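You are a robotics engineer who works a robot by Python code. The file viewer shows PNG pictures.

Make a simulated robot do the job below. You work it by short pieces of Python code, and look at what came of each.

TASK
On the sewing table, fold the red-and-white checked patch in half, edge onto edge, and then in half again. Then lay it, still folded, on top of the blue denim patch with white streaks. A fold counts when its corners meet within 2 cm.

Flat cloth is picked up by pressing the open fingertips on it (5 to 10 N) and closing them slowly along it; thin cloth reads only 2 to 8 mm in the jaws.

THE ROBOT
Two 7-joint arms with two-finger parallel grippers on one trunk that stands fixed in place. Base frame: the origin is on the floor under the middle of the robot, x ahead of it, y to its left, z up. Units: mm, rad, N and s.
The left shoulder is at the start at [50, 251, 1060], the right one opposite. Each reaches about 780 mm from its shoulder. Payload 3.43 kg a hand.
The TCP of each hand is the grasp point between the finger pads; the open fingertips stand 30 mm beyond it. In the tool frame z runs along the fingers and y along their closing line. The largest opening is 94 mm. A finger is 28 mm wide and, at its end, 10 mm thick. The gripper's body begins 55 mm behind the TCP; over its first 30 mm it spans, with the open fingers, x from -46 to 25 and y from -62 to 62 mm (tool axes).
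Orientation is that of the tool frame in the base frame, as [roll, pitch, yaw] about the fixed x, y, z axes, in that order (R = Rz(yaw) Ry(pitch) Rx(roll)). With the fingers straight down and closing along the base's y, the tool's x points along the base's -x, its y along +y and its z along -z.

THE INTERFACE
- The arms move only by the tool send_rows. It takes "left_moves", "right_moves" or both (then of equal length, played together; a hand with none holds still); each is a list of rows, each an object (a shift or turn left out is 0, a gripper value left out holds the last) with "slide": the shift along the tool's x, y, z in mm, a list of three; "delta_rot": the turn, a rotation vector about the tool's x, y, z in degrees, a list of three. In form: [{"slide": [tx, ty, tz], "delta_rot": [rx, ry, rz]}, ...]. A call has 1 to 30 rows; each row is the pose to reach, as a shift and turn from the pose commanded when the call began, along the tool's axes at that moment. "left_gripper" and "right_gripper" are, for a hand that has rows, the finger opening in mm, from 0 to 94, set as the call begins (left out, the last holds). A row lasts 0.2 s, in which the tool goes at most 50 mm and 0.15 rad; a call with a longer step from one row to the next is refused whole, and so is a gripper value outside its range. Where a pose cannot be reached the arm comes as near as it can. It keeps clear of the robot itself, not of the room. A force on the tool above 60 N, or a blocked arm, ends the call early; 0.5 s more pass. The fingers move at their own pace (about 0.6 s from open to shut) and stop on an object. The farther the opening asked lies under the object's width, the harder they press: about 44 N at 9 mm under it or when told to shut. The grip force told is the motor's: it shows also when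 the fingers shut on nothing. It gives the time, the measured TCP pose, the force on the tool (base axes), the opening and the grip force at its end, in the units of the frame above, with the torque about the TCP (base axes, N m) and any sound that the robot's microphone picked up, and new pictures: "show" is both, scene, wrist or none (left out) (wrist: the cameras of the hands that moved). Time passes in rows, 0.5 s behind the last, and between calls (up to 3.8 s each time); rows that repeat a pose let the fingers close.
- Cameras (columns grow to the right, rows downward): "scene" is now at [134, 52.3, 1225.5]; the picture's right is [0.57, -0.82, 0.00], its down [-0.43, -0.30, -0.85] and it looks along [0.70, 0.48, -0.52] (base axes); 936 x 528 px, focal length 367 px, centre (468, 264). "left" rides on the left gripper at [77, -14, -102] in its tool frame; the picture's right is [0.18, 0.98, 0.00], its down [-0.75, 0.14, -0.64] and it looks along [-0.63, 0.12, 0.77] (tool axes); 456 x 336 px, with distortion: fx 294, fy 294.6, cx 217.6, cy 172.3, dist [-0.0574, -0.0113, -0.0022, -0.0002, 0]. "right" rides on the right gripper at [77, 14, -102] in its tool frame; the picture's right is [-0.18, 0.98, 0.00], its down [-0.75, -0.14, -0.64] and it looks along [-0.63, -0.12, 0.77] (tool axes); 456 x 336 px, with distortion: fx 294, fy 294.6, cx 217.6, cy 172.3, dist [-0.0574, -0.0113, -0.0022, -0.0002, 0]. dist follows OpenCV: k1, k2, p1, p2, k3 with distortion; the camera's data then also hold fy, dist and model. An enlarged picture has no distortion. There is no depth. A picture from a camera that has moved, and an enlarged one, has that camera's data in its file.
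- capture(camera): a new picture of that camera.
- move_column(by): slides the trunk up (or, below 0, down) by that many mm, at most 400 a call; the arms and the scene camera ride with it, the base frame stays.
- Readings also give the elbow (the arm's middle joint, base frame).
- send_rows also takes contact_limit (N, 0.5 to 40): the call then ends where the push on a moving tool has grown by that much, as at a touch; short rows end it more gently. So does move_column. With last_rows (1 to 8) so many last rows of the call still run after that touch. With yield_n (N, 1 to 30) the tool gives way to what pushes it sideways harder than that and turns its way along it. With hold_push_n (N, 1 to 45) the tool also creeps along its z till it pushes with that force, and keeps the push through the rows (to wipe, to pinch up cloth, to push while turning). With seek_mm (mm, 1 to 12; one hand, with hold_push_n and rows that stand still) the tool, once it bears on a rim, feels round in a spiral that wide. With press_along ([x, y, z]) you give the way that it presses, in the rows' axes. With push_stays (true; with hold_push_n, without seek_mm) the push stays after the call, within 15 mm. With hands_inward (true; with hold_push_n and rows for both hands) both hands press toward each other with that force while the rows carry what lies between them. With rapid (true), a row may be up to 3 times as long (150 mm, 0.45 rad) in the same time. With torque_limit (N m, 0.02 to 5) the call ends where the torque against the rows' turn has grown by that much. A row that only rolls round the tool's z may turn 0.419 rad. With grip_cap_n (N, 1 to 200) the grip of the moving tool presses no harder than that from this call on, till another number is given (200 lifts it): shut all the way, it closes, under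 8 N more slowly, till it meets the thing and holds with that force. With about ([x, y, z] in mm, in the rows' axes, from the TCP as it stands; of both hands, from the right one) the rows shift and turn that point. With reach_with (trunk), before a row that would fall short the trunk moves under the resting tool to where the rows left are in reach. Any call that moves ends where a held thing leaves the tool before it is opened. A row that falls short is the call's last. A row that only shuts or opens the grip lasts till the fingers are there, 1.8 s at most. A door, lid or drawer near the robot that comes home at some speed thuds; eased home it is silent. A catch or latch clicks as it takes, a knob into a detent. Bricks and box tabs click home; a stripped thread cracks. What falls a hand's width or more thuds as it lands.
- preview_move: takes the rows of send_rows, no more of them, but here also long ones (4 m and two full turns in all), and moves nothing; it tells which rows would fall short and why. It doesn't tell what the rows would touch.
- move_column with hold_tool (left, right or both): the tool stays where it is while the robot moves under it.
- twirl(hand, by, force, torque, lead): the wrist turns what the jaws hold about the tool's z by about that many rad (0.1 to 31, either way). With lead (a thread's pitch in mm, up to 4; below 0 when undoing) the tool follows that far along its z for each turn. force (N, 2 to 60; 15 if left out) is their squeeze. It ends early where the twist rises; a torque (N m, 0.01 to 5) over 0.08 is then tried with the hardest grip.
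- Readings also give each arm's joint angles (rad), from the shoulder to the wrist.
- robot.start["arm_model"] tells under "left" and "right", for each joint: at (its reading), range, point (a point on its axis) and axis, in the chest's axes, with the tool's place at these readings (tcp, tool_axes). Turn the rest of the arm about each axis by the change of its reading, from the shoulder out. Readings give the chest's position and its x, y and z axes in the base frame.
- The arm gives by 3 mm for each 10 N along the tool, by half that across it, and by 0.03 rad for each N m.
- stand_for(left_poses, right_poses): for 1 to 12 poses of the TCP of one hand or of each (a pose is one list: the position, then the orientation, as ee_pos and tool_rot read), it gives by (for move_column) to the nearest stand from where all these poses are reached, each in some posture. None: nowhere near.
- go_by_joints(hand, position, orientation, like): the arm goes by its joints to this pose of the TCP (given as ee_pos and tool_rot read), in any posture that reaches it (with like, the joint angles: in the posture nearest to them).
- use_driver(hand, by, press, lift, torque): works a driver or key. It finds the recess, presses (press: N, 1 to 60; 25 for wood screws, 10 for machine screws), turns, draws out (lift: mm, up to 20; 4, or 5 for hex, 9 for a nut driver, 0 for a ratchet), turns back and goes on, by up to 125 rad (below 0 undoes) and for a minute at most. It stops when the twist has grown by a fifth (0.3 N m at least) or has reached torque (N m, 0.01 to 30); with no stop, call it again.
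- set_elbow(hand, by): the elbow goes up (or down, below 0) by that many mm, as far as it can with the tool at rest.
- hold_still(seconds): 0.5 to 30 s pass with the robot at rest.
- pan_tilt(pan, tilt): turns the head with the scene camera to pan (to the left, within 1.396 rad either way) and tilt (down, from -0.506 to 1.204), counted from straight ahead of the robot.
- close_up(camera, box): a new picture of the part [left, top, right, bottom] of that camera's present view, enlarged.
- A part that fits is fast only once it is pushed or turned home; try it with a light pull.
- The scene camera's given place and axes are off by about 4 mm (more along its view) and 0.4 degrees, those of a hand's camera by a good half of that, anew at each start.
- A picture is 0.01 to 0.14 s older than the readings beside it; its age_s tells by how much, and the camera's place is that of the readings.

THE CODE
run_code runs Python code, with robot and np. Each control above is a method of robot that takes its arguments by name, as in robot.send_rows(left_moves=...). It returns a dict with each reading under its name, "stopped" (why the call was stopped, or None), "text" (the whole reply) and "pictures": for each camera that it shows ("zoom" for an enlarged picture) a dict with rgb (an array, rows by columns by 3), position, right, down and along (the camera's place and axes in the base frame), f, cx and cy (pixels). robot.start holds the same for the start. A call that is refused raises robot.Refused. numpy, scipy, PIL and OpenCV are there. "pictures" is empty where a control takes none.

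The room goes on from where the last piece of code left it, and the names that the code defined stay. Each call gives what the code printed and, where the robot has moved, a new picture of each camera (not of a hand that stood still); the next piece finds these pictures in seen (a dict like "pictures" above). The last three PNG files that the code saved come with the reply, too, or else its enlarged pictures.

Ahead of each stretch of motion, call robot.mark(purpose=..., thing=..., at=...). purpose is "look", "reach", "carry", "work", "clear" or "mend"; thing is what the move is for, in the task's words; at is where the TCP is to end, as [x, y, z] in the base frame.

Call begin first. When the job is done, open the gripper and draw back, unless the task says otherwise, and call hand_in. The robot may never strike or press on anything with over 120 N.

Request:
begin()

```text
The code runs in /workdir/runs/start0.
time: 0.0
left_ee_pos: [276.8, 374.1, 1032.9]
left_tool_rot: [3.141, 0.002, -3.14]
left_force: [-0.3, -0.3, -0.3]
left_torque: [-0.01, 0.03, 0.01]
left_finger_gap: 93.9
left_gripper_force: 0.1
left_joint angles: [0.225, 1.847, 0.264, 2.187, -1.052, 1.794, -2.459]
left_elbow: [48.9, 536.9, 1145.9]
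right_ee_pos: [401.9, 26.7, 1032.2]
right_tool_rot: [3.14, 0.0, 3.14]
right_force: [-0.4, 0.3, 0.5]
right_torque: [0.0, 0.01, 0.01]
right_finger_gap: 94.1
right_gripper_force: 0.1
right_joint angles: [1.677, -0.017, -1.141, 1.377, 1.599, -2.011, 1.424]
right_elbow: [342.7, -228.2, 1101.1]
trunk travel left (down, up): [-275.0, 157.0]
chest position: [-0.5, -0.3, 1060.1]
chest axes: [[1.0, 0.0, 0.0], [0.0, 1.0, 0.0], [0.0, 0.0, 1.0]]
head pan, tilt: [0.606, 0.55]
at 0 s; pictures: scene, right, left
```

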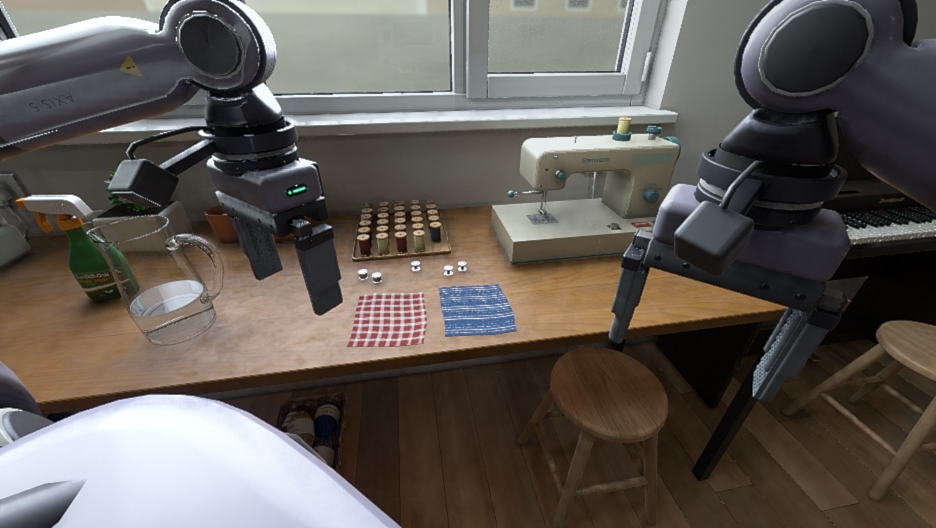

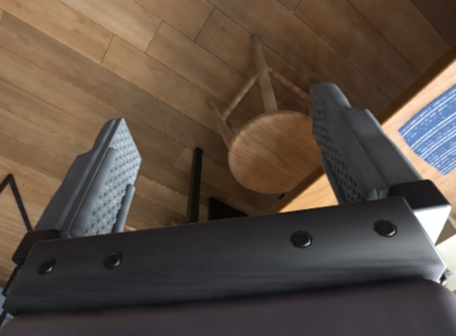

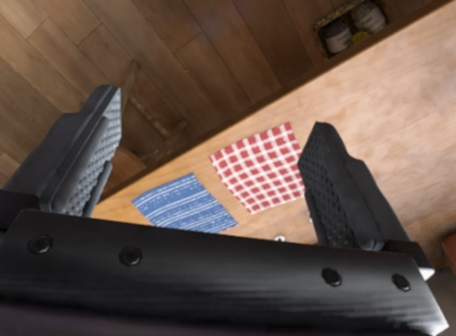

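```python
import numpy as np, cv2
from PIL import Image
S=robot.start
print(S.keys())
for k,v in S['pictures'].items():
    print(k,{a:(b if a!='rgb' else b.shape) for a,b in v.items()})
print(S['arm_model'])
z1=robot.close_up(camera='scene',box=[330,250,540,370])
print({a:(b if a!='rgb' else b.shape) for a,b in z1['pictures']['zoom'].items()})
z2=robot.close_up(camera='left',box=[120,105,330,260])
print({a:(b if a!='rgb' else b.shape) for a,b in z2['pictures']['zoom'].items()})
```

```text
dict_keys(['stopped', 'text', 'time', 'left_ee_pos', 'left_tool_rot', 'left_force', 'left_torque', 'left_finger_gap', 'left_gripper_force', 'left_joint angles', 'left_elbow', 'right_ee_pos', 'right_tool_rot', 'right_force', 'right_torque', 'right_finger_gap', 'right_gripper_force', 'right_joint angles', 'right_elbow', 'trunk travel left (down, up)', 'chest position', 'chest axes', 'head pan, tilt', 'pictures', 'arm_model'])
scene {'position': array([ 134. ,   52.3, 1225.5]), 'right': array([ 0.5689, -0.8224,  0.    ]), 'down': array([-0.43  , -0.2975, -0.8524]), 'along': array([ 0.701 ,  0.485 , -0.5228]), 'f': 367.3, 'cx': 468.0, 'cy': 264.0, 'age_s': 0.033, 'rgb': (528, 936, 3)}
right {'position': array([ 325.4,   39.8, 1134.4]), 'right': array([ 0.184 ,  0.9829, -0.0016]), 'down': array([ 0.7541, -0.1401,  0.6417]), 'along': array([ 0.6305, -0.1192, -0.767 ]), 'f': 294.0, 'cx': 217.6, 'cy': 172.3, 'fy': 294.6, 'dist': array([-0.0574, -0.0113, -0.0022, -0.0002,  0.    ]), 'model': 'radial', 'age_s': 0.042, 'rgb': (336, 456, 3)}
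left {'position': array([ 200.2,  359.5, 1134.2]), 'right': array([-0.1864,  0.9825, -0.    ]), 'down': array([0.7519, 0.1426, 0.6437]), 'along': array([ 0.6324,  0.1199, -0.7653]), 'f': 294.0, 'cx': 217.6, 'cy': 172.3, 'fy': 294.6, 'dist': array([-0.0574, -0.0113, -0.0022, -0.0002,  0.    ]), 'model': 'radial', 'age_s': 0.038, 'rgb': (336, 456, 3)}
{'left': {'at': [0.22585, 1.84638, 0.26407, 2.1862, -1.05331, 1.7949, -2.45952], 'range': [[-1.15192, 2.96706], [-0.40143, 2.56563], [-2.56563, 2.56563], [0.03491, 2.51327], [-2.86234, 2.86234], [-2.00713, 2.00713], [-3.00197, 3.00197]], 'point': [[50.0, 186.7, 0.0], [50.0, 251.1, 0.0], [44.6, 337.1, 23.7], [49.6, 536.1, 88.2], [128.6, 494.4, 118.4], [276.9, 374.3, 162.1], [277.0, 374.3, 107.1]], 'axis': [[0.0, -1.0, 0.0], [0.9746, 0.0, 0.224], [0.061, -0.9623, -0.2652], [0.4624, 0.2627, -0.8469], [-0.7575, 0.6135, -0.2233], [0.6293, 0.7772, 0.0005], [-0.0011, 0.0003, 1.0]], 'slides': [False, False, False, False, False, False, False], 'tcp': [277.1, 374.3, -27.9], 'tool_axes': [[-1.0, -0.0015, -0.0011], [-0.0015, 1.0, -0.0003], [0.0011, -0.0003, -1.0]]}, 'right': {'at': [1.67796, -0.0171, -1.14127, 1.37689, 1.59855, -2.00992, 1.42367], 'range': [[-1.15192, 2.96706], [-0.40143, 2.56563], [-2.56563, 2.56563], [0.03491, 2.51327], [-2.86234, 2.86234], [-2.00713, 2.00713], [-3.00197, 3.00197]], 'point': [[50.0, -186.7, 0.0], [50.0, -251.1, 0.0], [138.8, -249.6, 9.6], [344.6, -227.9, 40.1], [376.6, -148.5, 79.8], [402.6, 26.8, 163.1], [402.6, 26.8, 108.1]], 'axis': [[0.0, -1.0, 0.0], [0.107, 0.0, -0.9943], [0.9941, 0.0172, 0.107], [-0.0902, -0.4164, 0.9047], [0.1326, 0.8953, 0.4253], [0.9892, -0.1467, 0.0004], [0.0004, 0.0001, -1.0]], 'slides': [False, False, False, False, False, False, False], 'tcp': [402.6, 26.8, -26.9], 'tool_axes':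 [[-1.0, 0.0001, -0.0004], [0.0001, 1.0, 0.0001], [0.0004, 0.0001, -1.0]]}}
{'position': array([ 134. ,   52.3, 1225.5]), 'right': array([ 0.5689, -0.8224,  0.    ]), 'down': array([-0.43  , -0.2975, -0.8524]), 'along': array([ 0.701 ,  0.485 , -0.5228]), 'f': 1616.3, 'cx': 613.2, 'cy': 61.6, 'age_s': 0.033, 'rgb': (528, 936, 3)}
{'position': array([ 200.2,  359.5, 1134.2]), 'right': array([-0.1864,  0.9825, -0.    ]), 'down': array([0.7519, 0.1426, 0.6437]), 'along': array([ 0.6324,  0.1199, -0.7653]), 'f': 625.7, 'cx': 211.6, 'cy': 144.2, 'age_s': 0.038, 'rgb': (334, 456, 3)}
at 0 s; pictures: 002_zoom.png, 003_zoom.png
```

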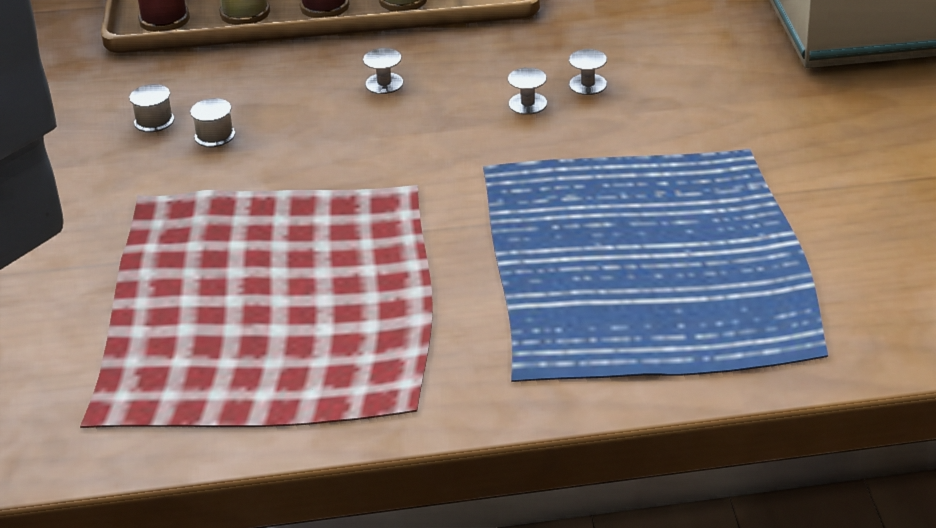

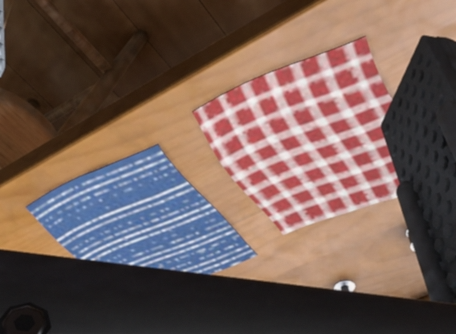

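```python
def ray(c,u,v):
    if 'dist' in c and c.get('dist') is not None:
        K=np.array([[c['f'],0,c['cx']],[0,c.get('fy',c['f']),c['cy']],[0,0,1]])
        x,y=cv2.undistortPoints(np.array([[[u,v]]],float),K,np.array(c['dist'],float))[0,0]
    else:
        x=(u-c['cx'])/c['f'];y=(v-c['cy'])/c['f']
    d=c['along']+x*c['right']+y*c['down']
    return np.array(c['position'],float),d/np.linalg.norm(d)
def tri(*rs):
    A=np.zeros((3,3));b=np.zeros(3)
    for p,d in rs:
        M=np.eye(3)-np.outer(d,d);A+=M;b+=M@p
    X=np.linalg.solve(A,b)
    return X,[np.linalg.norm(np.cross(X-p,d)) for p,d in rs]
def onz(c,u,v,z):
    p,d=ray(c,u,v);return p+d*(z-p[2])/d[2]
def proj(c,X):
    X=np.array(X,float)-c['position']
    x=X@c['right']/(X@c['along']);y=X@c['down']/(X@c['along'])
    if c.get('dist') is not None:
        k1,k2,p1,p2,k3=c['dist'];r2=x*x+y*y;f=1+k1*r2+k2*r2*r2
        x,y=x*f+2*p1*x*y+p2*(r2+2*x*x),y*f+p1*(r2+2*y*y)+2*p2*x*y
    return np.array([c['cx']+c['f']*x,c['cy']+c.get('fy',c['f'])*y])
np.set_printoptions(precision=1,suppress=True)
Z1=z1['pictures']['zoom'];Z2=z2['pictures']['zoom']
for n,a,b in [('rNL',(81,427),(365,37)),('rNR',(416,410),(193,111)),('rFR',(417,186),(283,234)),('bNL',(512,381),(159,144)),('bNR',(828,356),(26,206)),('bFL',(484,167),(257,255))]:
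    print(n,tri(ray(Z1,*a),ray(Z2,*b)))
z3=robot.close_up(camera='right',box=[340,60,456,200])
Z3=z3['pictures']['zoom']
z4=robot.close_up(camera='scene',box=[0,150,480,420])
```

```text
rNL (array([404.8, 506.7, 751.9]), [np.float64(4.1999786233296765), np.float64(4.199978623329706)])
rNR (array([489.8, 399.3, 753.1]), [np.float64(3.6029125423792983), np.float64(3.6029125423792543)])
rFR (array([614.4, 504.5, 750. ]), [np.float64(2.4975561797466184), np.float64(2.497556179746451)])
bNL (array([527.7, 378.2, 751.9]), [np.float64(3.0313319720742773), np.float64(3.03133197207406)])
bNR (array([614.8, 274.3, 755.5]), [np.float64(2.2733386232657478), np.float64(2.2733386232658344)])
bFL (array([647.4, 488. , 749.5]), [np.float64(2.012884136058043), np.float64(2.012884136058059)])
at 0 s; pictures: 004_zoom.png, 005_zoom.png
```

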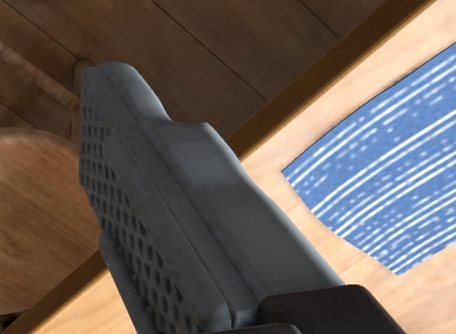

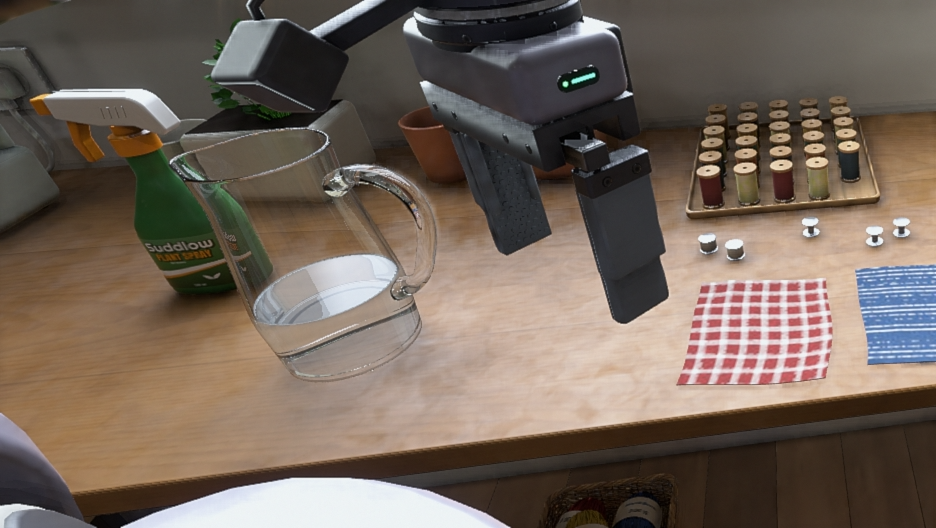

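```python
zt=751
for n,a in [('rNL',(81,427)),('rNR',(416,410)),('rFR',(417,186)),('rFL',(136,197)),('bNL',(512,381)),('bNR',(828,356)),('bFR',(751,150)),('bFL',(484,167)),('bob1',(153,125)),('bob2',(214,140)),('bob3',(384,85)),('bob4',(528,104)),('bob5',(587,85)),('edge1',(0,509)),('edge2',(935,393)),('tray',(105,48)),('tray2',(540,15)),('mach',(806,65))]:
    print(n,onz(Z1,*a,zt))
Z4=z4['pictures']['zoom']
for n,a in [('jug',(350,345)),('jugR',(423,325)),('spray',(220,285))]:
    print(n,onz(Z4,*a,zt))
def projN(c,X):
    X=X-c['position']
    w=X@c['along'];x=X@c['right']/w;y=X@c['down']/w
    if c.get('dist') is not None:
        k1,k2,p1,p2,k3=c['dist'];r2=x*x+y*y;f=1+k1*r2+k2*r2*r2
        x,y=x*f+2*p1*x*y+p2*(r2+2*x*x),y*f+p1*(r2+2*y*y)+2*p2*x*y
    return c['cx']+c['f']*x,c['cy']+c.get('fy',c['f'])*y
# table frame: u along front edge to the right, v into the table
e1=onz(Z1,0,509,zt);e2=onz(Z1,935,393,zt)
U=(e2-e1)/np.linalg.norm(e2-e1);V=np.cross([0,0,1],U)
print(U*100,V*100,np.degrees(np.arctan2(V[1],V[0])))
O=np.array([500,500,0.])
def W(u,v,z): return O+u*U+v*V+np.array([0,0,z])
def T(X): X=np.array(X)-O; return np.array([X@U,X@V,X[2]])
def topview(c,z,ur=(-150,270),vr=(-140,150),s=2.2,name=None,grid=True):
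    us=np.arange(ur[0],ur[1],1/s);vs=np.arange(vr[1],vr[0],-1/s)
    uu,vv=np.meshgrid(us,vs)
    X=O+uu[...,None]*U+vv[...,None]*V+np.array([0,0,z])
    a,b=projN(c,X)
    im=cv2.remap(np.ascontiguousarray(c['rgb']),a.astype('f4'),b.astype('f4'),cv2.INTER_CUBIC)
    if grid:
        for u in range(int(np.ceil(ur[0]/20))*20,int(ur[1]),20):
            x=int(round((u-ur[0])*s))
            for v in range(int(np.ceil(vr[0]/20))*20,int(vr[1]),20):
                y=int(round((vr[1]-v)*s));cv2.circle(im,(x,y),1,(0,255,0),-1)
                if u==int(np.ceil(ur[0]/20))*20: cv2.putText(im,str(v),(2,y),0,0.35,(255,255,0),1)
            cv2.putText(im,str(u),(x-10,10),0,0.35,(255,255,0),1)
    if name: Image.fromarray(im).save(name)
    return im
topview(Z1,zt,name='t1.png');topview(Z2,zt,name='t2.png');topview(S['pictures']['scene'],zt,ur=(-550,450),vr=(-200,450),s=1,name='t3.png',grid=False);
for n,a in [('rNL',(81,427)),('rNR',(416,410)),('rFR',(417,186)),('rFL',(136,197)),('bNL',(512,381)),('bNR',(828,356)),('bFR',(751,150)),('bFL',(484,167))]:
    print(n,T(onz(Z1,*a,zt)))
```

```text
rNL [410.2 508.9 751. ]
rNR [495.9 402.3 751. ]
rFR [616.9 505.5 751. ]
rFL [530.9 613.6 751. ]
bNL [532.4 380.2 751. ]
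bNR [622.7 277.3 751. ]
bFR [739.  384.5 751. ]
bFL [648.8 488.2 751. ]
bob1 [579.4 655.8 751. ]
bob2 [587.9 618.9 751. ]
bob3 [678.5 581.9 751. ]
bob4 [708.2 505.4 751. ]
bob5 [741.9 490.3 751. ]
edge1 [363.  499.2 751. ]
edge2 [627.9 229.3 751. ]
tray [617.8 738.9 751. ]
tray2 [788.9 557.8 751. ]
mach [828.6 401.7 751. ]
jug [262.6 819.8 751. ]
jugR [318.9 792.6 751. ]
spray [ 224.5 1050.3  751. ]
[ 70.1 -71.4   0. ] [71.4 70.1 -0. ] 44.468666105311314
rNL [-69.3 -57.8 751. ]
rNR [ 66.8 -71.3 751. ]
rFR [ 78.   87.3 751. ]
rFL [-59.4 101.6 751. ]
bNL [108.2 -60.8 751. ]
bNR [244.8 -68.5 751. ]
bFR [249.8  89.6 751. ]
bFL [112.6  97.9 751. ]
at 0 s; pictures: t1.png, t2.png, t3.png
```

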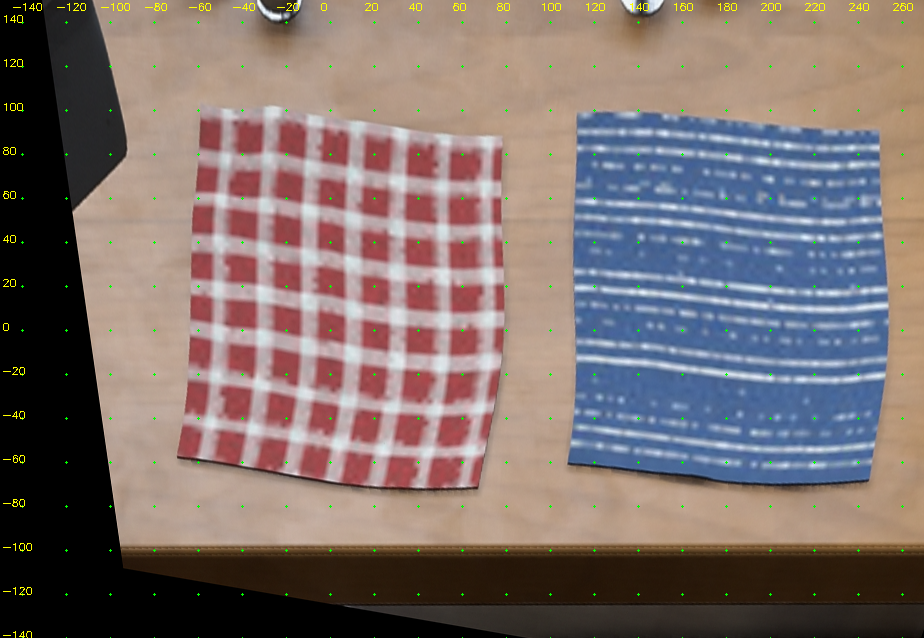

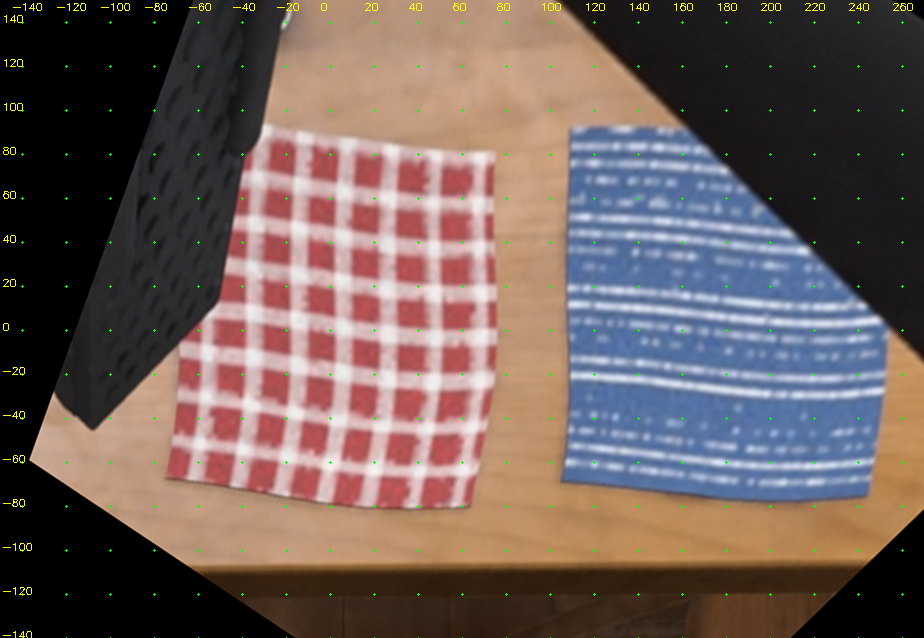

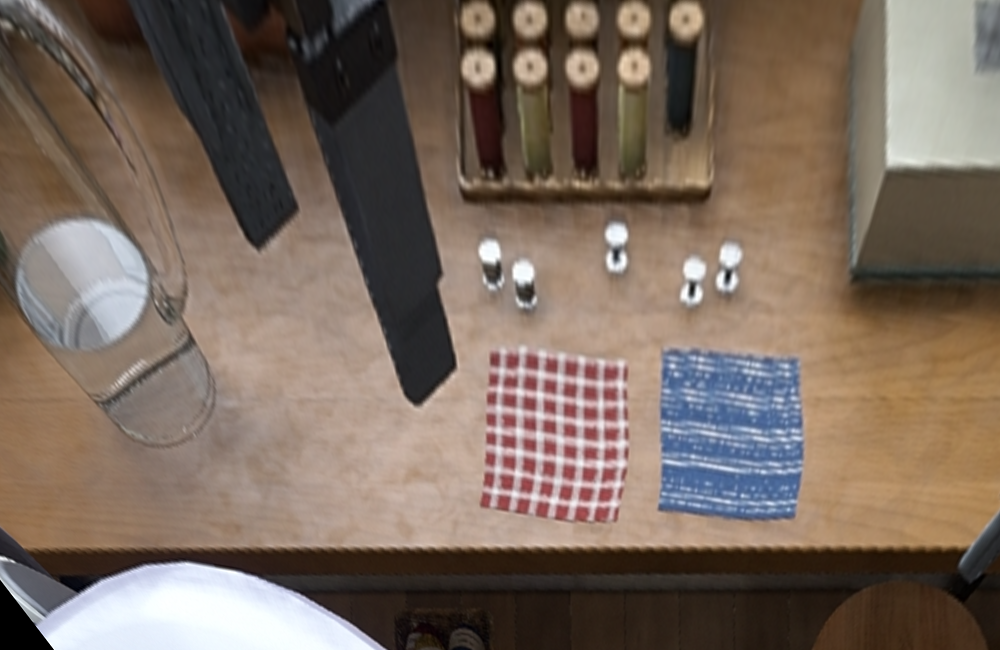

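```python
from scipy.spatial.transform import Rotation as Rot, Slerp
def Rof(r): return Rot.from_euler('xyz',r).as_matrix()
def Rdown(yaw_deg,lean_vec=None):
    # fingers down; tool x = -(heading), lean_vec: rotation vector (deg, base axes) applied after
    R=Rot.from_euler('z',yaw_deg,degrees=True).as_matrix()@np.diag([-1.,1,-1])
    if lean_vec is not None: R=Rot.from_rotvec(np.radians(lean_vec)).as_matrix()@R
    return R
cur={'p':np.array(S['left_ee_pos'],float),'R':Rof(S['left_tool_rot'])}
def mkrows(poses):
    p0,R0=cur['p'],cur['R']
    return [{'slide':(R0.T@(p-p0)).tolist(),'delta_rot':np.degrees(Rot.from_matrix(R0.T@R).as_rotvec()).tolist()} for p,R in poses]
def ease(n):
    t=np.arange(1,n+1)/n; return 0.5-0.5*np.cos(np.pi*t)
def bez(P,t):
    P=[np.array(p,float) for p in P]
    while len(P)>1: P=[a*(1-t)+b*t for a,b in zip(P[:-1],P[1:])]
    return P[0]
def path(ctrl,R1,n,R0=None,p0=None):
    R0=cur['R'] if R0 is None else R0; p0=cur['p'] if p0 is None else p0
    sl=Slerp([0,1],Rot.from_matrix([R0,R1]))
    return [(bez([p0]+list(ctrl),t),sl(min(t,1)).as_matrix()) for t in ease(n)]
def tip(r): return np.array(r['left_ee_pos'])+Rof(r['left_tool_rot'])[:,2]*30
def go(poses,sync=False,**kw):
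    global last
    r=robot.send_rows(left_moves=mkrows(poses),**kw); last=r
    if r['stopped'] or sync:
        cur['p']=np.array(r['left_ee_pos'],float);cur['R']=poses[-1][1] if not r['stopped'] else Rof(r['left_tool_rot'])
    else: cur['p'],cur['R']=np.array(poses[-1][0],float),poses[-1][1]
    print('stopped',r['stopped'],'t',r['time'],'tcp',np.array(r['left_ee_pos']),'tipT',T(tip(r)),'F',r['left_force'],'Tq',r['left_torque'],'gap',r['left_finger_gap'],'gf',r['left_gripper_force'],'q',r['left_joint angles'],'elbow',r['left_elbow'],'chest',r['chest position'])
    return r
yaw1=38.7
R1=Rdown(yaw1)
Vc=np.array([np.cos(np.radians(yaw1)),np.sin(np.radians(yaw1)),0]);Uc=np.cross(Vc,[0,0,1])
pg=W(55,5,782)
Rl=Rdown(yaw1,-40*Vc)
print(Rl[:,2]@Uc)
pe=W(-62,17,760)-Rl[:,2]*30
print(robot.preview_move(left_moves=mkrows([(pg+[0,0,45],R1),(pg,R1),(W(0,10,840),Rdown(yaw1,-20*Vc)),(pe,Rl)]))['text'])
print(robot.preview_move(left_moves=mkrows([(pg+[0,0,45],R1),(W(-28,72,830),Rdown(yaw1-90)),(W(-28,72,782),Rdown(yaw1-90))]))['text'])
print(robot.preview_move(left_moves=mkrows([(pg+[0,0,45],R1),(W(-28,72,830),Rdown(yaw1+90)),(W(-28,72,782),Rdown(yaw1+90))]))['text'])
z5=robot.close_up(camera='scene',box=[340,280,440,356])
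```

```text
0.6427876096865393
left hand would fall short: row 2, 4 (row 2: joint 1, 2 at its end (1 is at the shoulder); short by 44.0 mm and 0.0 rad; another posture of the arm reaches the last pose; with reach_with the robot looks for a place from which the rows are in reach)
left hand would fall short: row 2, 3 (row 2: joint 1, 2, 7 at its end (1 is at the shoulder); short by 88.0 mm and 1.274 rad; another posture of the arm reaches the last pose; with reach_with the robot looks for a place from which the rows are in reach)
left hand would fall short: row 2, 3 (row 2: joint 1, 2 at its end (1 is at the shoulder); short by 88.0 mm and 1.274 rad; another posture of the arm reaches the last pose; with reach_with the robot looks for a place from which the rows are in reach)
at 0 s; pictures: scene, 009_zoom.png
```

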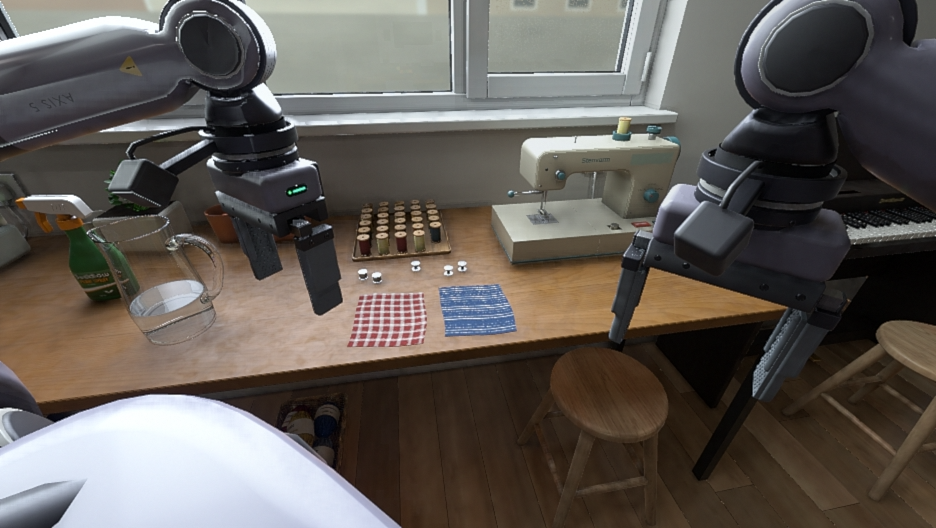

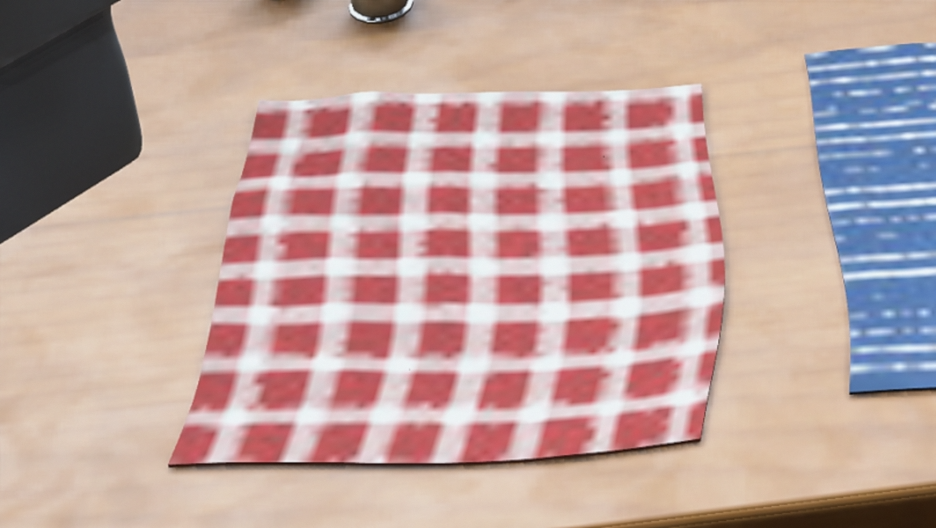

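```python
from scipy.optimize import least_squares
AM=S['arm_model']['left']
q0=np.array(AM['at']);PT=np.array(AM['point']);AX=np.array(AM['axis']);AX/=np.linalg.norm(AX,axis=1)[:,None];RG=np.array(AM['range'])
TA=np.array(AM['tool_axes']).T
def fk(q,cz=1060.1):
    R=np.eye(3);t=np.zeros(3);pts=[]
    for i in range(7):
        pts.append(R@PT[i]+t)
        Ri=Rot.from_rotvec(AX[i]*(q[i]-q0[i])).as_matrix()
        t=R@(PT[i]-Ri@PT[i])+t;R=R@Ri
    c=np.array([-0.5,-0.3,cz])
    return R@np.array(AM['tcp'])+t+c,R@TA,np.array(pts)+c
def ik(p,R,qi,cz=1060.1,w=0.3):
    def f(q):
        a,b,_=fk(q,cz)
        return np.r_[a-p,200*Rot.from_matrix(b@R.T).as_rotvec(),w*(q-qi)]
    s=least_squares(f,np.clip(qi,RG[:,0]+.03,RG[:,1]-.03),bounds=(RG[:,0]+.02,RG[:,1]-.02))
    return s.x,np.linalg.norm(s.fun[:6])
np.set_printoptions(precision=2,suppress=True,linewidth=170)
rng=np.random.default_rng(0)
sols=[]
for i in range(60):
    qi=rng.uniform(RG[:,0],RG[:,1]);q,e=ik(pg+[0,0,45],R1,qi)
    if e<1: sols.append(q)
sols.sort(key=lambda q:np.abs(q-q0).sum())
print(q0)
for q in sols: print(q,fk(q)[2][3],round(np.abs(q-q0).sum(),2))
```

```text
[ 0.23  1.85  0.26  2.19 -1.05  1.79 -2.46]
[ 1.05  0.7  -0.53  0.95 -2.31  1.83 -2.52] [261.35 434.05 957.41] 5.34
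[ 1.03  0.67 -0.46  0.95 -2.38  1.85 -2.54] [263.29 428.42 951.7 ] 5.39
[ 1.02  0.66 -0.43  0.95 -2.4   1.86 -2.55] [263.96 426.5  949.91] 5.41
[ 1.26  0.84 -1.11  0.95 -1.87  1.63 -2.41] [ 253.8   460.95 1004.4 ] 5.67
[ 1.54  0.87 -1.69  0.95 -1.5   1.44 -2.39] [ 255.67  466.29 1052.19] 6.35
[ 1.61  0.87 -1.83  0.95 -1.42  1.4  -2.39] [ 257.17  464.97 1062.85] 6.51
[ 1.64  0.86 -1.89  0.95 -1.38  1.38 -2.4 ] [ 258.01  464.04 1067.76] 6.58
[ 1.9   0.72 -2.55  0.95 -0.88  1.16 -2.51] [ 273.76  438.22 1119.97] 7.7
[ 0.99  0.34  0.24  0.95 -0.02 -1.98  0.26] [293.15 353.53 921.96] 11.04
[ 0.97  0.4   0.12  0.95  0.12 -1.97  0.32] [286.93 368.04 922.67] 11.3
[ 0.97  0.45  0.02  0.95  0.26 -1.96  0.39] [281.45 381.2  925.2 ] 11.53
[ 0.97  0.45  0.02  0.95  0.26 -1.96  0.39] [281.44 381.22 925.2 ] 11.53
[ 1.49 -0.06  1.59  0.95 -1.52 -1.51 -0.22] [ 346.88  252.62 1036.3 ] 11.74
[ 0.98  0.56 -0.21  0.95  0.51 -1.92  0.5 ] [271.73 405.62 935.  ] 11.98
[ 1.59 -0.05  1.8   0.95 -1.72 -1.4  -0.21] [ 347.78  255.78 1062.33] 12.14
[ 1.02  0.66 -0.43  0.95  0.74 -1.86  0.59] [264.12 426.15 949.66] 12.4
[ 1.04  0.68 -0.49  0.95  0.8  -1.84  0.61] [262.41 431.03 954.31] 12.51
[ 1.06  0.71 -0.57  0.95  0.86 -1.81  0.63] [260.61 436.35 960.05] 12.65
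[ 1.08  0.74 -0.66  0.95  0.94 -1.79  0.65] [258.78 441.99 967.08] 12.8
[ 1.8   0.05  2.25  0.95 -2.2  -1.18 -0.12] [ 341.09  281.87 1115.  ] 13.06
[ 1.89  0.15  2.51  0.95 -2.51 -1.08 -0.01] [ 332.13  307.04 1137.29] 13.63
[ 1.9   0.16  2.55  0.95 -2.56 -1.07  0.  ] [ 330.76  310.67 1139.54] 13.71
[ 1.32 -0.03  1.23  0.95  1.97  1.68  2.96] [339.83 259.91 992.06] 13.73
[ 1.33 -0.04  1.25  0.95  1.95  1.67  2.96] [340.41 259.04 994.5 ] 13.75
[ 1.36 -0.05  1.33  0.95  1.87  1.64  2.95] [ 342.41  256.31 1003.75] 13.82
[ 1.38  0.87 -1.35  0.95  1.43 -1.56  0.75] [ 253.65  465.39 1024.37] 14.02
[ 1.47 -0.06  1.54  0.95  1.66  1.53  2.92] [ 346.37  252.6  1030.67] 14.03
[ 1.53 -0.06  1.67  0.95  1.54  1.47  2.92] [ 347.52  253.18 1046.71] 14.16
[ 1.62 -0.04  1.84  0.95  1.38  1.38  2.93] [ 347.66  257.19 1068.07] 14.33
[1.75 0.01 2.12 0.95 1.08 1.24 2.98] [ 344.22  271.83 1101.33] 14.58
[1.75 0.01 2.12 0.95 1.08 1.24 2.98] [ 344.22  271.83 1101.34] 14.58
[1.75 0.01 2.12 0.95 1.08 1.24 2.98] [ 344.22  271.84 1101.35] 14.58
[ 1.54  0.87 -1.69  0.95  1.64 -1.45  0.75] [ 255.63  466.3  1051.51] 14.61
[ 1.54  0.87 -1.7   0.95  1.64 -1.44  0.75] [ 255.73  466.23 1052.34] 14.63
[ 1.6   0.87 -1.81  0.95  1.71 -1.41  0.75] [ 256.97  465.17 1061.31] 14.83
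[ 1.67  0.85 -1.95  0.95  1.8  -1.36  0.74] [ 259.02  462.79 1072.89] 15.09
[ 1.78  0.81 -2.2   0.95  1.98 -1.28  0.71] [ 263.83  455.72 1092.86] 15.55
[ 1.78  0.81 -2.2   0.95  1.98 -1.28  0.71] [ 263.87  455.65 1093.  ] 15.56
at 0 s; pictures: none, as the robot has not moved
```

```python
pa=W(56,5,872)
qa,e=ik(pa,R1,np.array([1.6,0.9,-1.8,1.0,-1.42,1.4,-2.39]));print(qa,e)
for t in np.linspace(0,1,11):
    a,b,pts=fk(q0+(qa-q0)*t);print(round(t,1),a,T(a),b[:,2],'elbow',pts[3],'wrist',pts[5])
q=qa
for n,p,R in [('pg',pg,R1),('mid',W(0,10,840),Rdown(yaw1,-20*Vc)),('end',pe,Rl),('up',pe+[0,0,60],Rl),('pg2',W(-28,72,830),Rdown(yaw1+90)),('pg2',W(-28,72,782),Rdown(yaw1+90)),('end2',W(-40,-85,782),Rdown(yaw1+90,40*Uc)),('blue',W(178,20,790),Rdown(yaw1+90,10*Uc))]:
    q,e=ik(p,R,q);a,b,pts=fk(q);print(n,q,round(e,1),'elbow',pts[3],'wristT',T(pts[5]),b[:,2])
# jug handle
for uv in [(433,215),(410,180),(402,292),(330,145),(172,165)]:
    print(uv,[T(onz(Z4,*uv,z)) for z in (800,850,900,950)])
```

```text
[ 1.69  0.87 -1.8   0.97 -1.43  1.5  -2.39] 8.402649288893289e-05
0.0 [ 276.6  374.  1032.2] [ -66.58 -247.69 1032.2 ] [ 0. -0. -1.] elbow [  49.1  535.8 1148.3] wrist [ 276.4  374.  1222.2]
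0.1 [ 300.64  396.56 1019.46] [ -65.84 -214.73 1019.46] [ 0.03 -0.14 -0.99] elbow [  48.55  543.53 1117.65] wrist [ 295.42  423.91 1207.41]
0.2 [325.8  415.19 998.98] [ -61.51 -183.73  998.98] [ 0.05 -0.26 -0.96] elbow [  56.27  547.72 1088.32] wrist [ 316.57  465.4  1181.99]
0.3 [352.45 427.3  972.49] [ -51.48 -156.23  972.49] [ 0.06 -0.36 -0.93] elbow [  71.59  548.31 1062.44] wrist [ 341.51  495.01 1149.68]
0.4 [380.37 432.06 942.72] [ -35.32 -132.96  942.72] [ 0.05 -0.42 -0.91] elbow [  93.32  545.34 1041.9 ] wrist [ 370.43  511.36 1115.1 ]
0.5 [408.8  430.72 912.77] [ -14.45 -113.62  912.77] [ 0.03 -0.44 -0.89] elbow [ 119.83  538.96 1028.19] wrist [ 402.25  515.22 1082.82]
0.6 [436.87 426.41 885.68] [  8.29 -96.6  885.68] [ 0.01 -0.44 -0.9 ] elbow [ 149.23  529.42 1022.33] wrist [ 435.09  509.24 1056.67]
0.7 [464.11 423.52 864.44] [ 29.44 -79.19 864.44] [-0.01 -0.39 -0.92] elbow [ 179.42  517.03 1024.81] wrist [ 466.99  497.25 1039.52]
0.8 [490.66 426.64 852.29] [ 45.81 -58.06 852.29] [-0.03 -0.3  -0.95] elbow [ 208.33  502.15 1035.59] wrist [ 496.34  483.44 1033.51]
0.9 [516.95 439.44 853.2 ] [ 55.09 -30.33 853.2 ] [-0.03 -0.17 -0.99] elbow [ 234.01  485.16 1054.12] wrist [ 521.98  471.42 1040.42]
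1.0 [542.8  463.54 872.  ] [ 56.   5. 872.] [ 0. -0. -1.] elbow [ 254.75  466.44 1079.45] wrist [ 542.84  463.5  1062.  ]
pg [ 1.51  0.84 -1.81  0.91 -1.42  1.32 -2.41] 0.0 elbow [ 262.04  459.32 1041.5 ] wristT [ 55.06   5.   972.  ] [ 0. -0. -1.]
mid [ 1.54  1.17 -1.68  1.11 -1.22  1.25 -2.6 ] 0.0 elbow [ 182.91  517.57 1053.85] wristT [ -64.59   16.54 1018.56] [ 0.21 -0.27 -0.94]
end [ 0.46  1.02 -0.04  0.92 -1.57  1.51 -2.98] 4.5 elbow [137.61 503.91 929.04] wristT [-200.52   27.23  930.76] [ 0.41 -0.49 -0.77]
up [ 0.54  1.08 -0.03  0.98 -1.55  1.6  -2.9 ] 0.0 elbow [138.94 513.11 949.66] wristT [-202.64   31.23  988.58] [ 0.4  -0.5  -0.77]
pg2 [ 1.26  0.71 -0.55  0.45 -2.41  1.67 -1.33] 0.0 elbow [ 276.07  437.26 1006.22] wristT [ -28.02   72.01 1020.  ] [ 0.  0. -1.]
pg2 [ 1.25  0.66 -0.56  0.29 -2.41  1.53 -1.38] 0.0 elbow [284.2  424.53 998.94] wristT [-28.01  72.01 972.  ] [ 0.  0. -1.]
end2 [ 0.51  1.44 -0.93  2.09 -2.62  1.19  0.01] 0.0 elbow [  87.14  543.71 1017.77] wristT [ -52.34 -206.5   927.55] [ 0.5   0.4  -0.77]
blue [ 1.29  0.36 -0.85  0.41 -2.34  1.42 -0.92] 0.0 elbow [326.21 340.39 993.69] wristT [174.65 -12.83 977.11] [ 0.14  0.11 -0.98]
(433, 215) [array([-362.95,  220.98,  800.  ]), array([-312.89,  127.47,  850.  ]), array([-262.82,   33.95,  900.  ]), array([-212.76,  -59.56,  950.  ])]
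(410, 180) [array([-425.22,  318.92,  800.  ]), array([-367.84,  213.9 ,  850.  ]), array([-310.46,  108.88,  900.  ]), array([-253.07,    3.86,  950.  ])]
(402, 292) [array([-335.13,   66.62,  800.  ]), array([-288.33,   -8.75,  850.  ]), array([-241.54,  -84.13,  900.  ]), array([-194.74, -159.5 ,  950.  ])]
(330, 145) [array([-577.17,  449.25,  800.  ]), array([-501.94,  328.91,  850.  ]), array([-426.7 ,  208.58,  900.  ]), array([-351.46,   88.24,  950.  ])]
(172, 165) [array([-749.78,  417.23,  800.  ]), array([-654.26,  300.65,  850.  ]), array([-558.74,  184.08,  900.  ]), array([-463.22,   67.51,  950.  ])]
at 0 s; pictures: none, as the robot has not moved
```

```python
pa=W(56,5,850)
qa,e=ik(pa,R1,np.array([1.66,0.87,-1.8,0.97,-1.43,1.45,-2.39]))
robot.mark(purpose='reach',thing='right edge of the red-and-white checked patch',at=W(56,5,782).tolist())
r=robot.go_by_joints(hand='left',position=pa.tolist(),orientation=Rot.from_matrix(R1).as_euler('xyz').tolist(),like=qa.tolist())
print(r['text'])
cur['p']=pa.copy();cur['R']=R1.copy()
```

```text
time: 3.9
left_ee_pos: [542.2, 463.5, 850.1]
left_tool_rot: [-3.139, -0.002, -2.463]
left_force: [-0.3, 0.3, -0.3]
left_torque: [-0.01, 0.03, -0.01]
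left_finger_gap: 93.9
left_gripper_force: 0.2
left_joint angles: [1.62, 0.876, -1.756, 0.967, -1.459, 1.468, -2.382]
left_elbow: [254.6, 468.2, 1064.3]
right_ee_pos: [402.1, 26.7, 1031.8]
right_tool_rot: [3.14, 0.0, 3.14]
right_force: [-1.1, -0.4, -0.2]
right_torque: [0.0, -0.03, -0.04]
right_finger_gap: 94.1
right_gripper_force: 0.1
right_joint angles: [1.677, -0.014, -1.147, 1.381, 1.6, -2.005, 1.424]
right_elbow: [345.2, -228.5, 1100.5]
trunk travel left (down, up): [-275.0, 157.0]
chest position: [-0.5, 1.7, 1060.9]
chest axes: [[1.0, 0.0, -0.0002], [0.0, 1.0, -0.0001], [0.0002, 0.0001, 1.0]]
head pan, tilt: [0.606, 0.55]
at 4 s; pictures: scene, left
```

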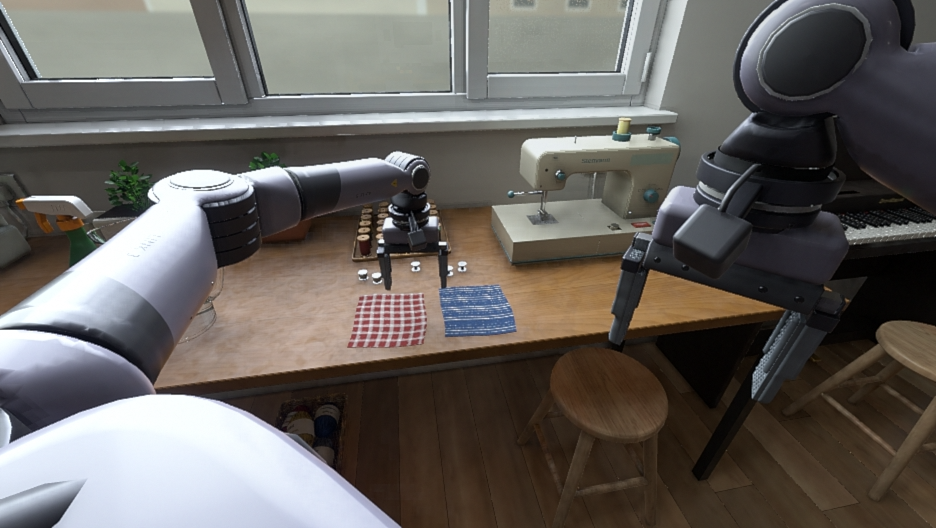

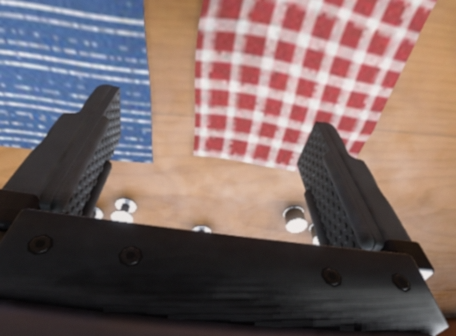

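```python
L1=seen['left']
zz=robot.close_up(camera='left',box=[120,0,380,190]);Z6=zz['pictures']['zoom']
topview(L1,751,name='t1.png');
zs=robot.close_up(camera='scene',box=[330,230,540,350]);Z7=zs['pictures']['zoom']
topview(Z7,751,name='t2.png');
Image.fromarray(Z6['rgb']).resize((912,Z6['rgb'].shape[0]*2)).save('z6.png')
print('FR',tri(ray(L1,193,155),ray(Z2,283,234)),T(tri(ray(L1,193,155),ray(Z2,283,234))[0]))
print('bFL',tri(ray(L1,153,163),ray(Z2,257,255)),T(tri(ray(L1,153,163),ray(Z2,257,255))[0]))
print('FR',T(tri(ray(L1,193,155),ray(Z1,417,186))[0]),'bFL',T(tri(ray(L1,153,163),ray(Z1,484,167))[0]))
```

```text
FR (array([601.22, 500.2 , 758.8 ]), [np.float64(0.15053640790547468), np.float64(0.15053640790539352)]) [ 70.77  72.37 758.8 ]
bFL (array([630.42, 483.26, 761.55]), [np.float64(0.07673391429421614), np.float64(0.07673391429420899)]) [103.31  81.34 761.55]
FR [ 74.1   68.2  764.44] bFL [108.15  86.21 757.49]
at 4 s; pictures: t1.png, t2.png, z6.png
```

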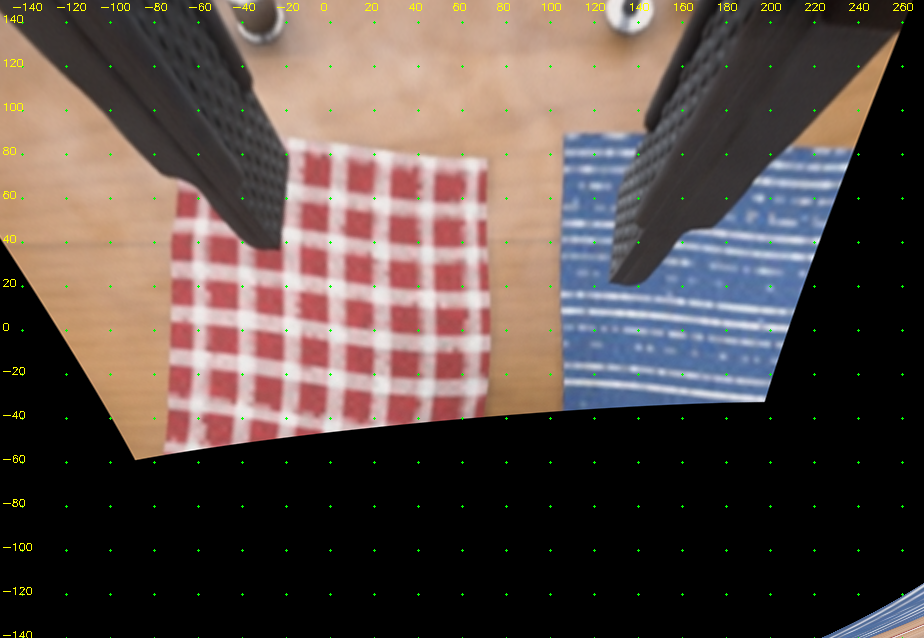

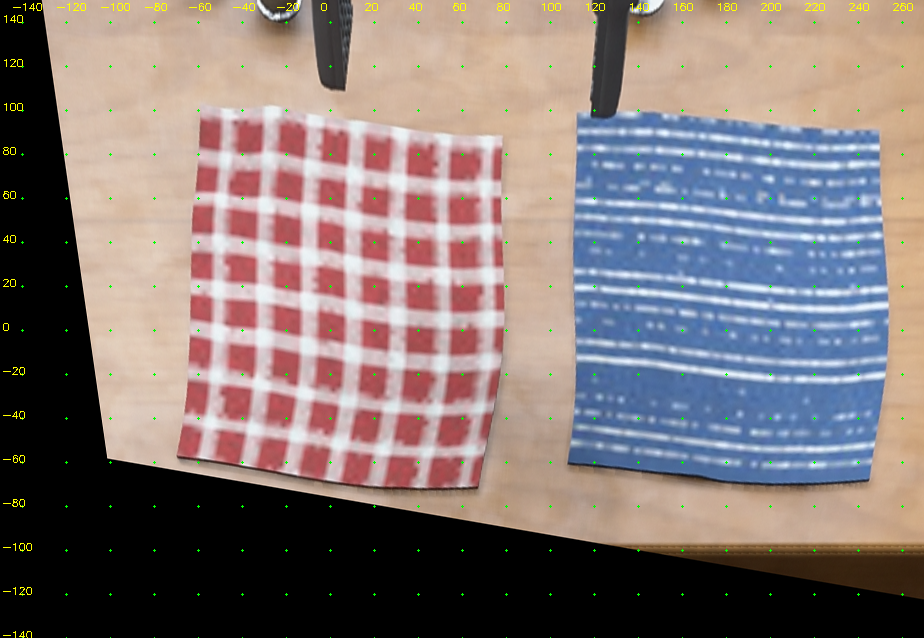

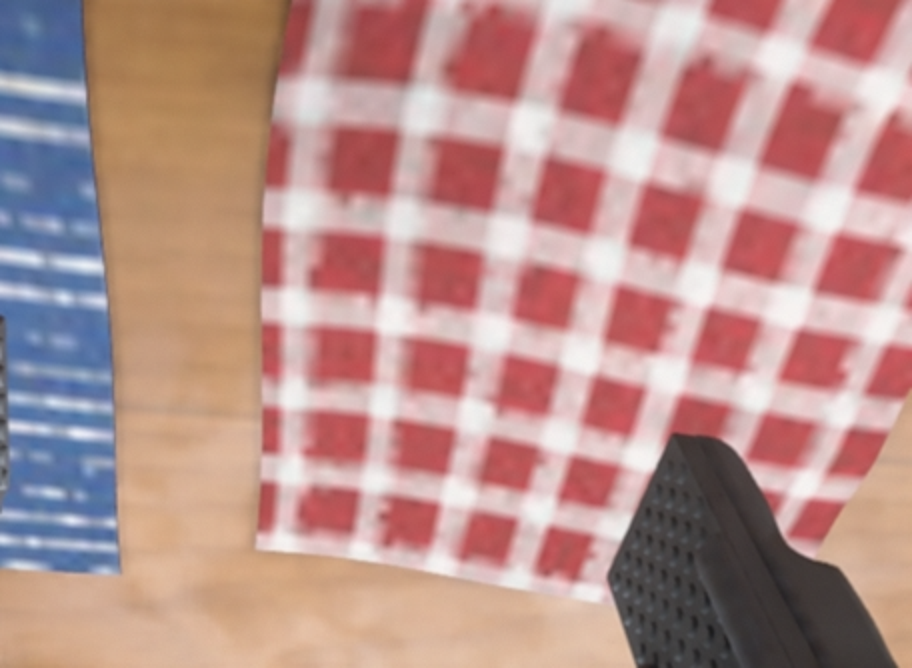

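```python
P=np.array(r['left_ee_pos']);Rm=Rof(r['left_tool_rot'])
za=robot.close_up(camera='left',box=[70,60,170,160])['pictures']['zoom']
zb=robot.close_up(camera='left',box=[275,100,375,200])['pictures']['zoom']
zc=robot.close_up(camera='scene',box=[365,240,465,300])['pictures']['zoom']
def ann(c,pts,sc=1):
    im=cv2.resize(np.ascontiguousarray(c['rgb']),None,fx=sc,fy=sc,interpolation=cv2.INTER_CUBIC)
    im=(255*(im/255.)**0.6).astype('u1')
    for X in pts:
        a=proj(c,X)*sc; cv2.circle(im,(int(round(a[0])),int(round(a[1]))),2,(0,255,0),-1)
    return im
pts=[P+Rm@np.array([x,y,30]) for x in (-14,14) for y in (-47,47,-57,57)]
Image.fromarray(np.hstack([ann(za,pts),ann(zb,pts)])).save('a.png');Image.fromarray(ann(zc,pts)).save('b.png')
print(za['f'],zc['f'])
```

```text
960.7 3232.6
at 4 s; pictures: a.png, b.png
```

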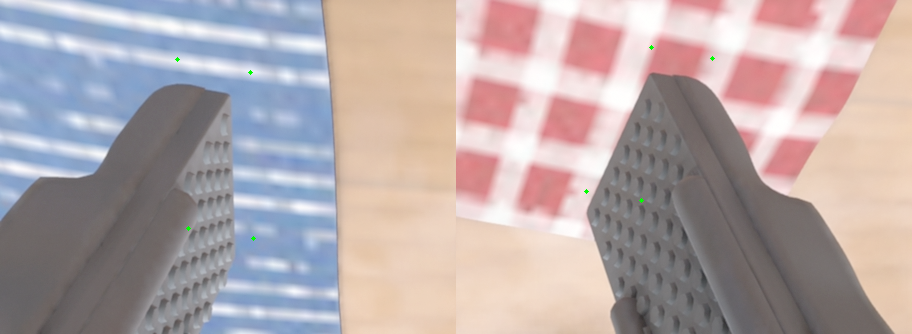

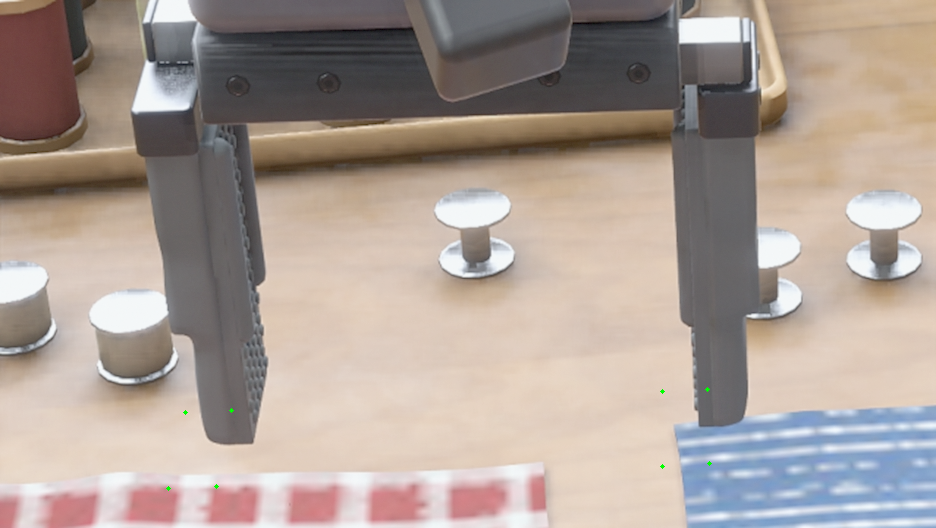

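```python
pg=W(49,-0.5,796)
go(path([pg+[0,0,20],pg],R1,6),left_gripper=34)
r=go([(pg-[0,0,3*i],R1) for i in range(1,9)],contact_limit=3)
r=go([(cur['p'],R1)]*4,hold_push_n=7,sync=True)
print(r['text'])
robot.close_up(camera='scene',box=[340,270,480,360]);
```

```text
stopped None t 5.4 tcp [532.9 464.7 796.7] tipT [ 48.32  -1.26 766.7 ] F [0.2, -0.8, -0.8] Tq [0.01, 0.02, 0.01] gap 34.0 gf 0.1 q [1.515, 0.895, -1.759, 0.995, -1.47, 1.354, -2.374] elbow [251.1, 470.2, 1044.5] chest [-0.6, 1.7, 1060.9]
stopped stopped in row 7 (left hand): the force on the tool changed by as much as was asked; the commanded pose now lies on the row's line, as far along as the tool got t 7.3 tcp [534.8 463.7 780.8] tipT [ 50.36  -0.6  750.8 ] F [0.3, -0.4, 0.7] Tq [-0.01, 0.01, 0.0] gap 34.0 gf 0.1 q [1.482, 0.883, -1.758, 0.974, -1.47, 1.326, -2.381] elbow [253.6, 471.3, 1039.4] chest [-0.7, 1.6, 1060.9]
stopped None t 8.4 tcp [535.1 463.5 780.6] tipT [ 50.6   -0.43 750.6 ] F [-1.3, 1.6, 5.4] Tq [-0.08, -0.03, -0.05] gap 33.8 gf 0.0 q [1.48, 0.878, -1.759, 0.97, -1.475, 1.326, -2.388] elbow [252.1, 468.0, 1037.9] chest [-1.0, 1.4, 1060.9]
time: 8.4
left_ee_pos: [535.1, 463.5, 780.6]
left_tool_rot: [3.14, 0.003, -2.471]
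left_force: [-1.3, 1.6, 5.4]
left_mean force: [-1.15, 0.38, 6.37]
left_torque: [-0.08, -0.03, -0.05]
left_finger_gap: 33.8
left_gripper_force: 0.0
left_joint angles: [1.48, 0.878, -1.759, 0.97, -1.475, 1.326, -2.388]
left_elbow: [252.1, 468.0, 1037.9]
right_ee_pos: [401.5, 26.5, 1032.2]
right_tool_rot: [3.14, 0.002, 3.14]
right_force: [-0.1, 0.0, 0.2]
right_mean force: [-0.15, -0.05, 0.01]
right_torque: [0.03, -0.01, -0.01]
right_finger_gap: 94.1
right_gripper_force: 0.1
right_joint angles: [1.677, -0.016, -1.147, 1.381, 1.6, -2.005, 1.424]
right_elbow: [345.6, -225.8, 1100.8]
left joints allow a turn about the tool's z of: [0.524, -5.411]
trunk travel left (down, up): [-276.0, 155.0]
chest position: [-1.0, 1.4, 1060.9]
chest axes: [[1.0, 0.0, 0.0005], [0.0, 1.0, 0.0004], [-0.0005, -0.0004, 1.0]]
head pan, tilt: [0.606, 0.55]
at 8 s; pictures: scene, left, 021_zoom.png
```

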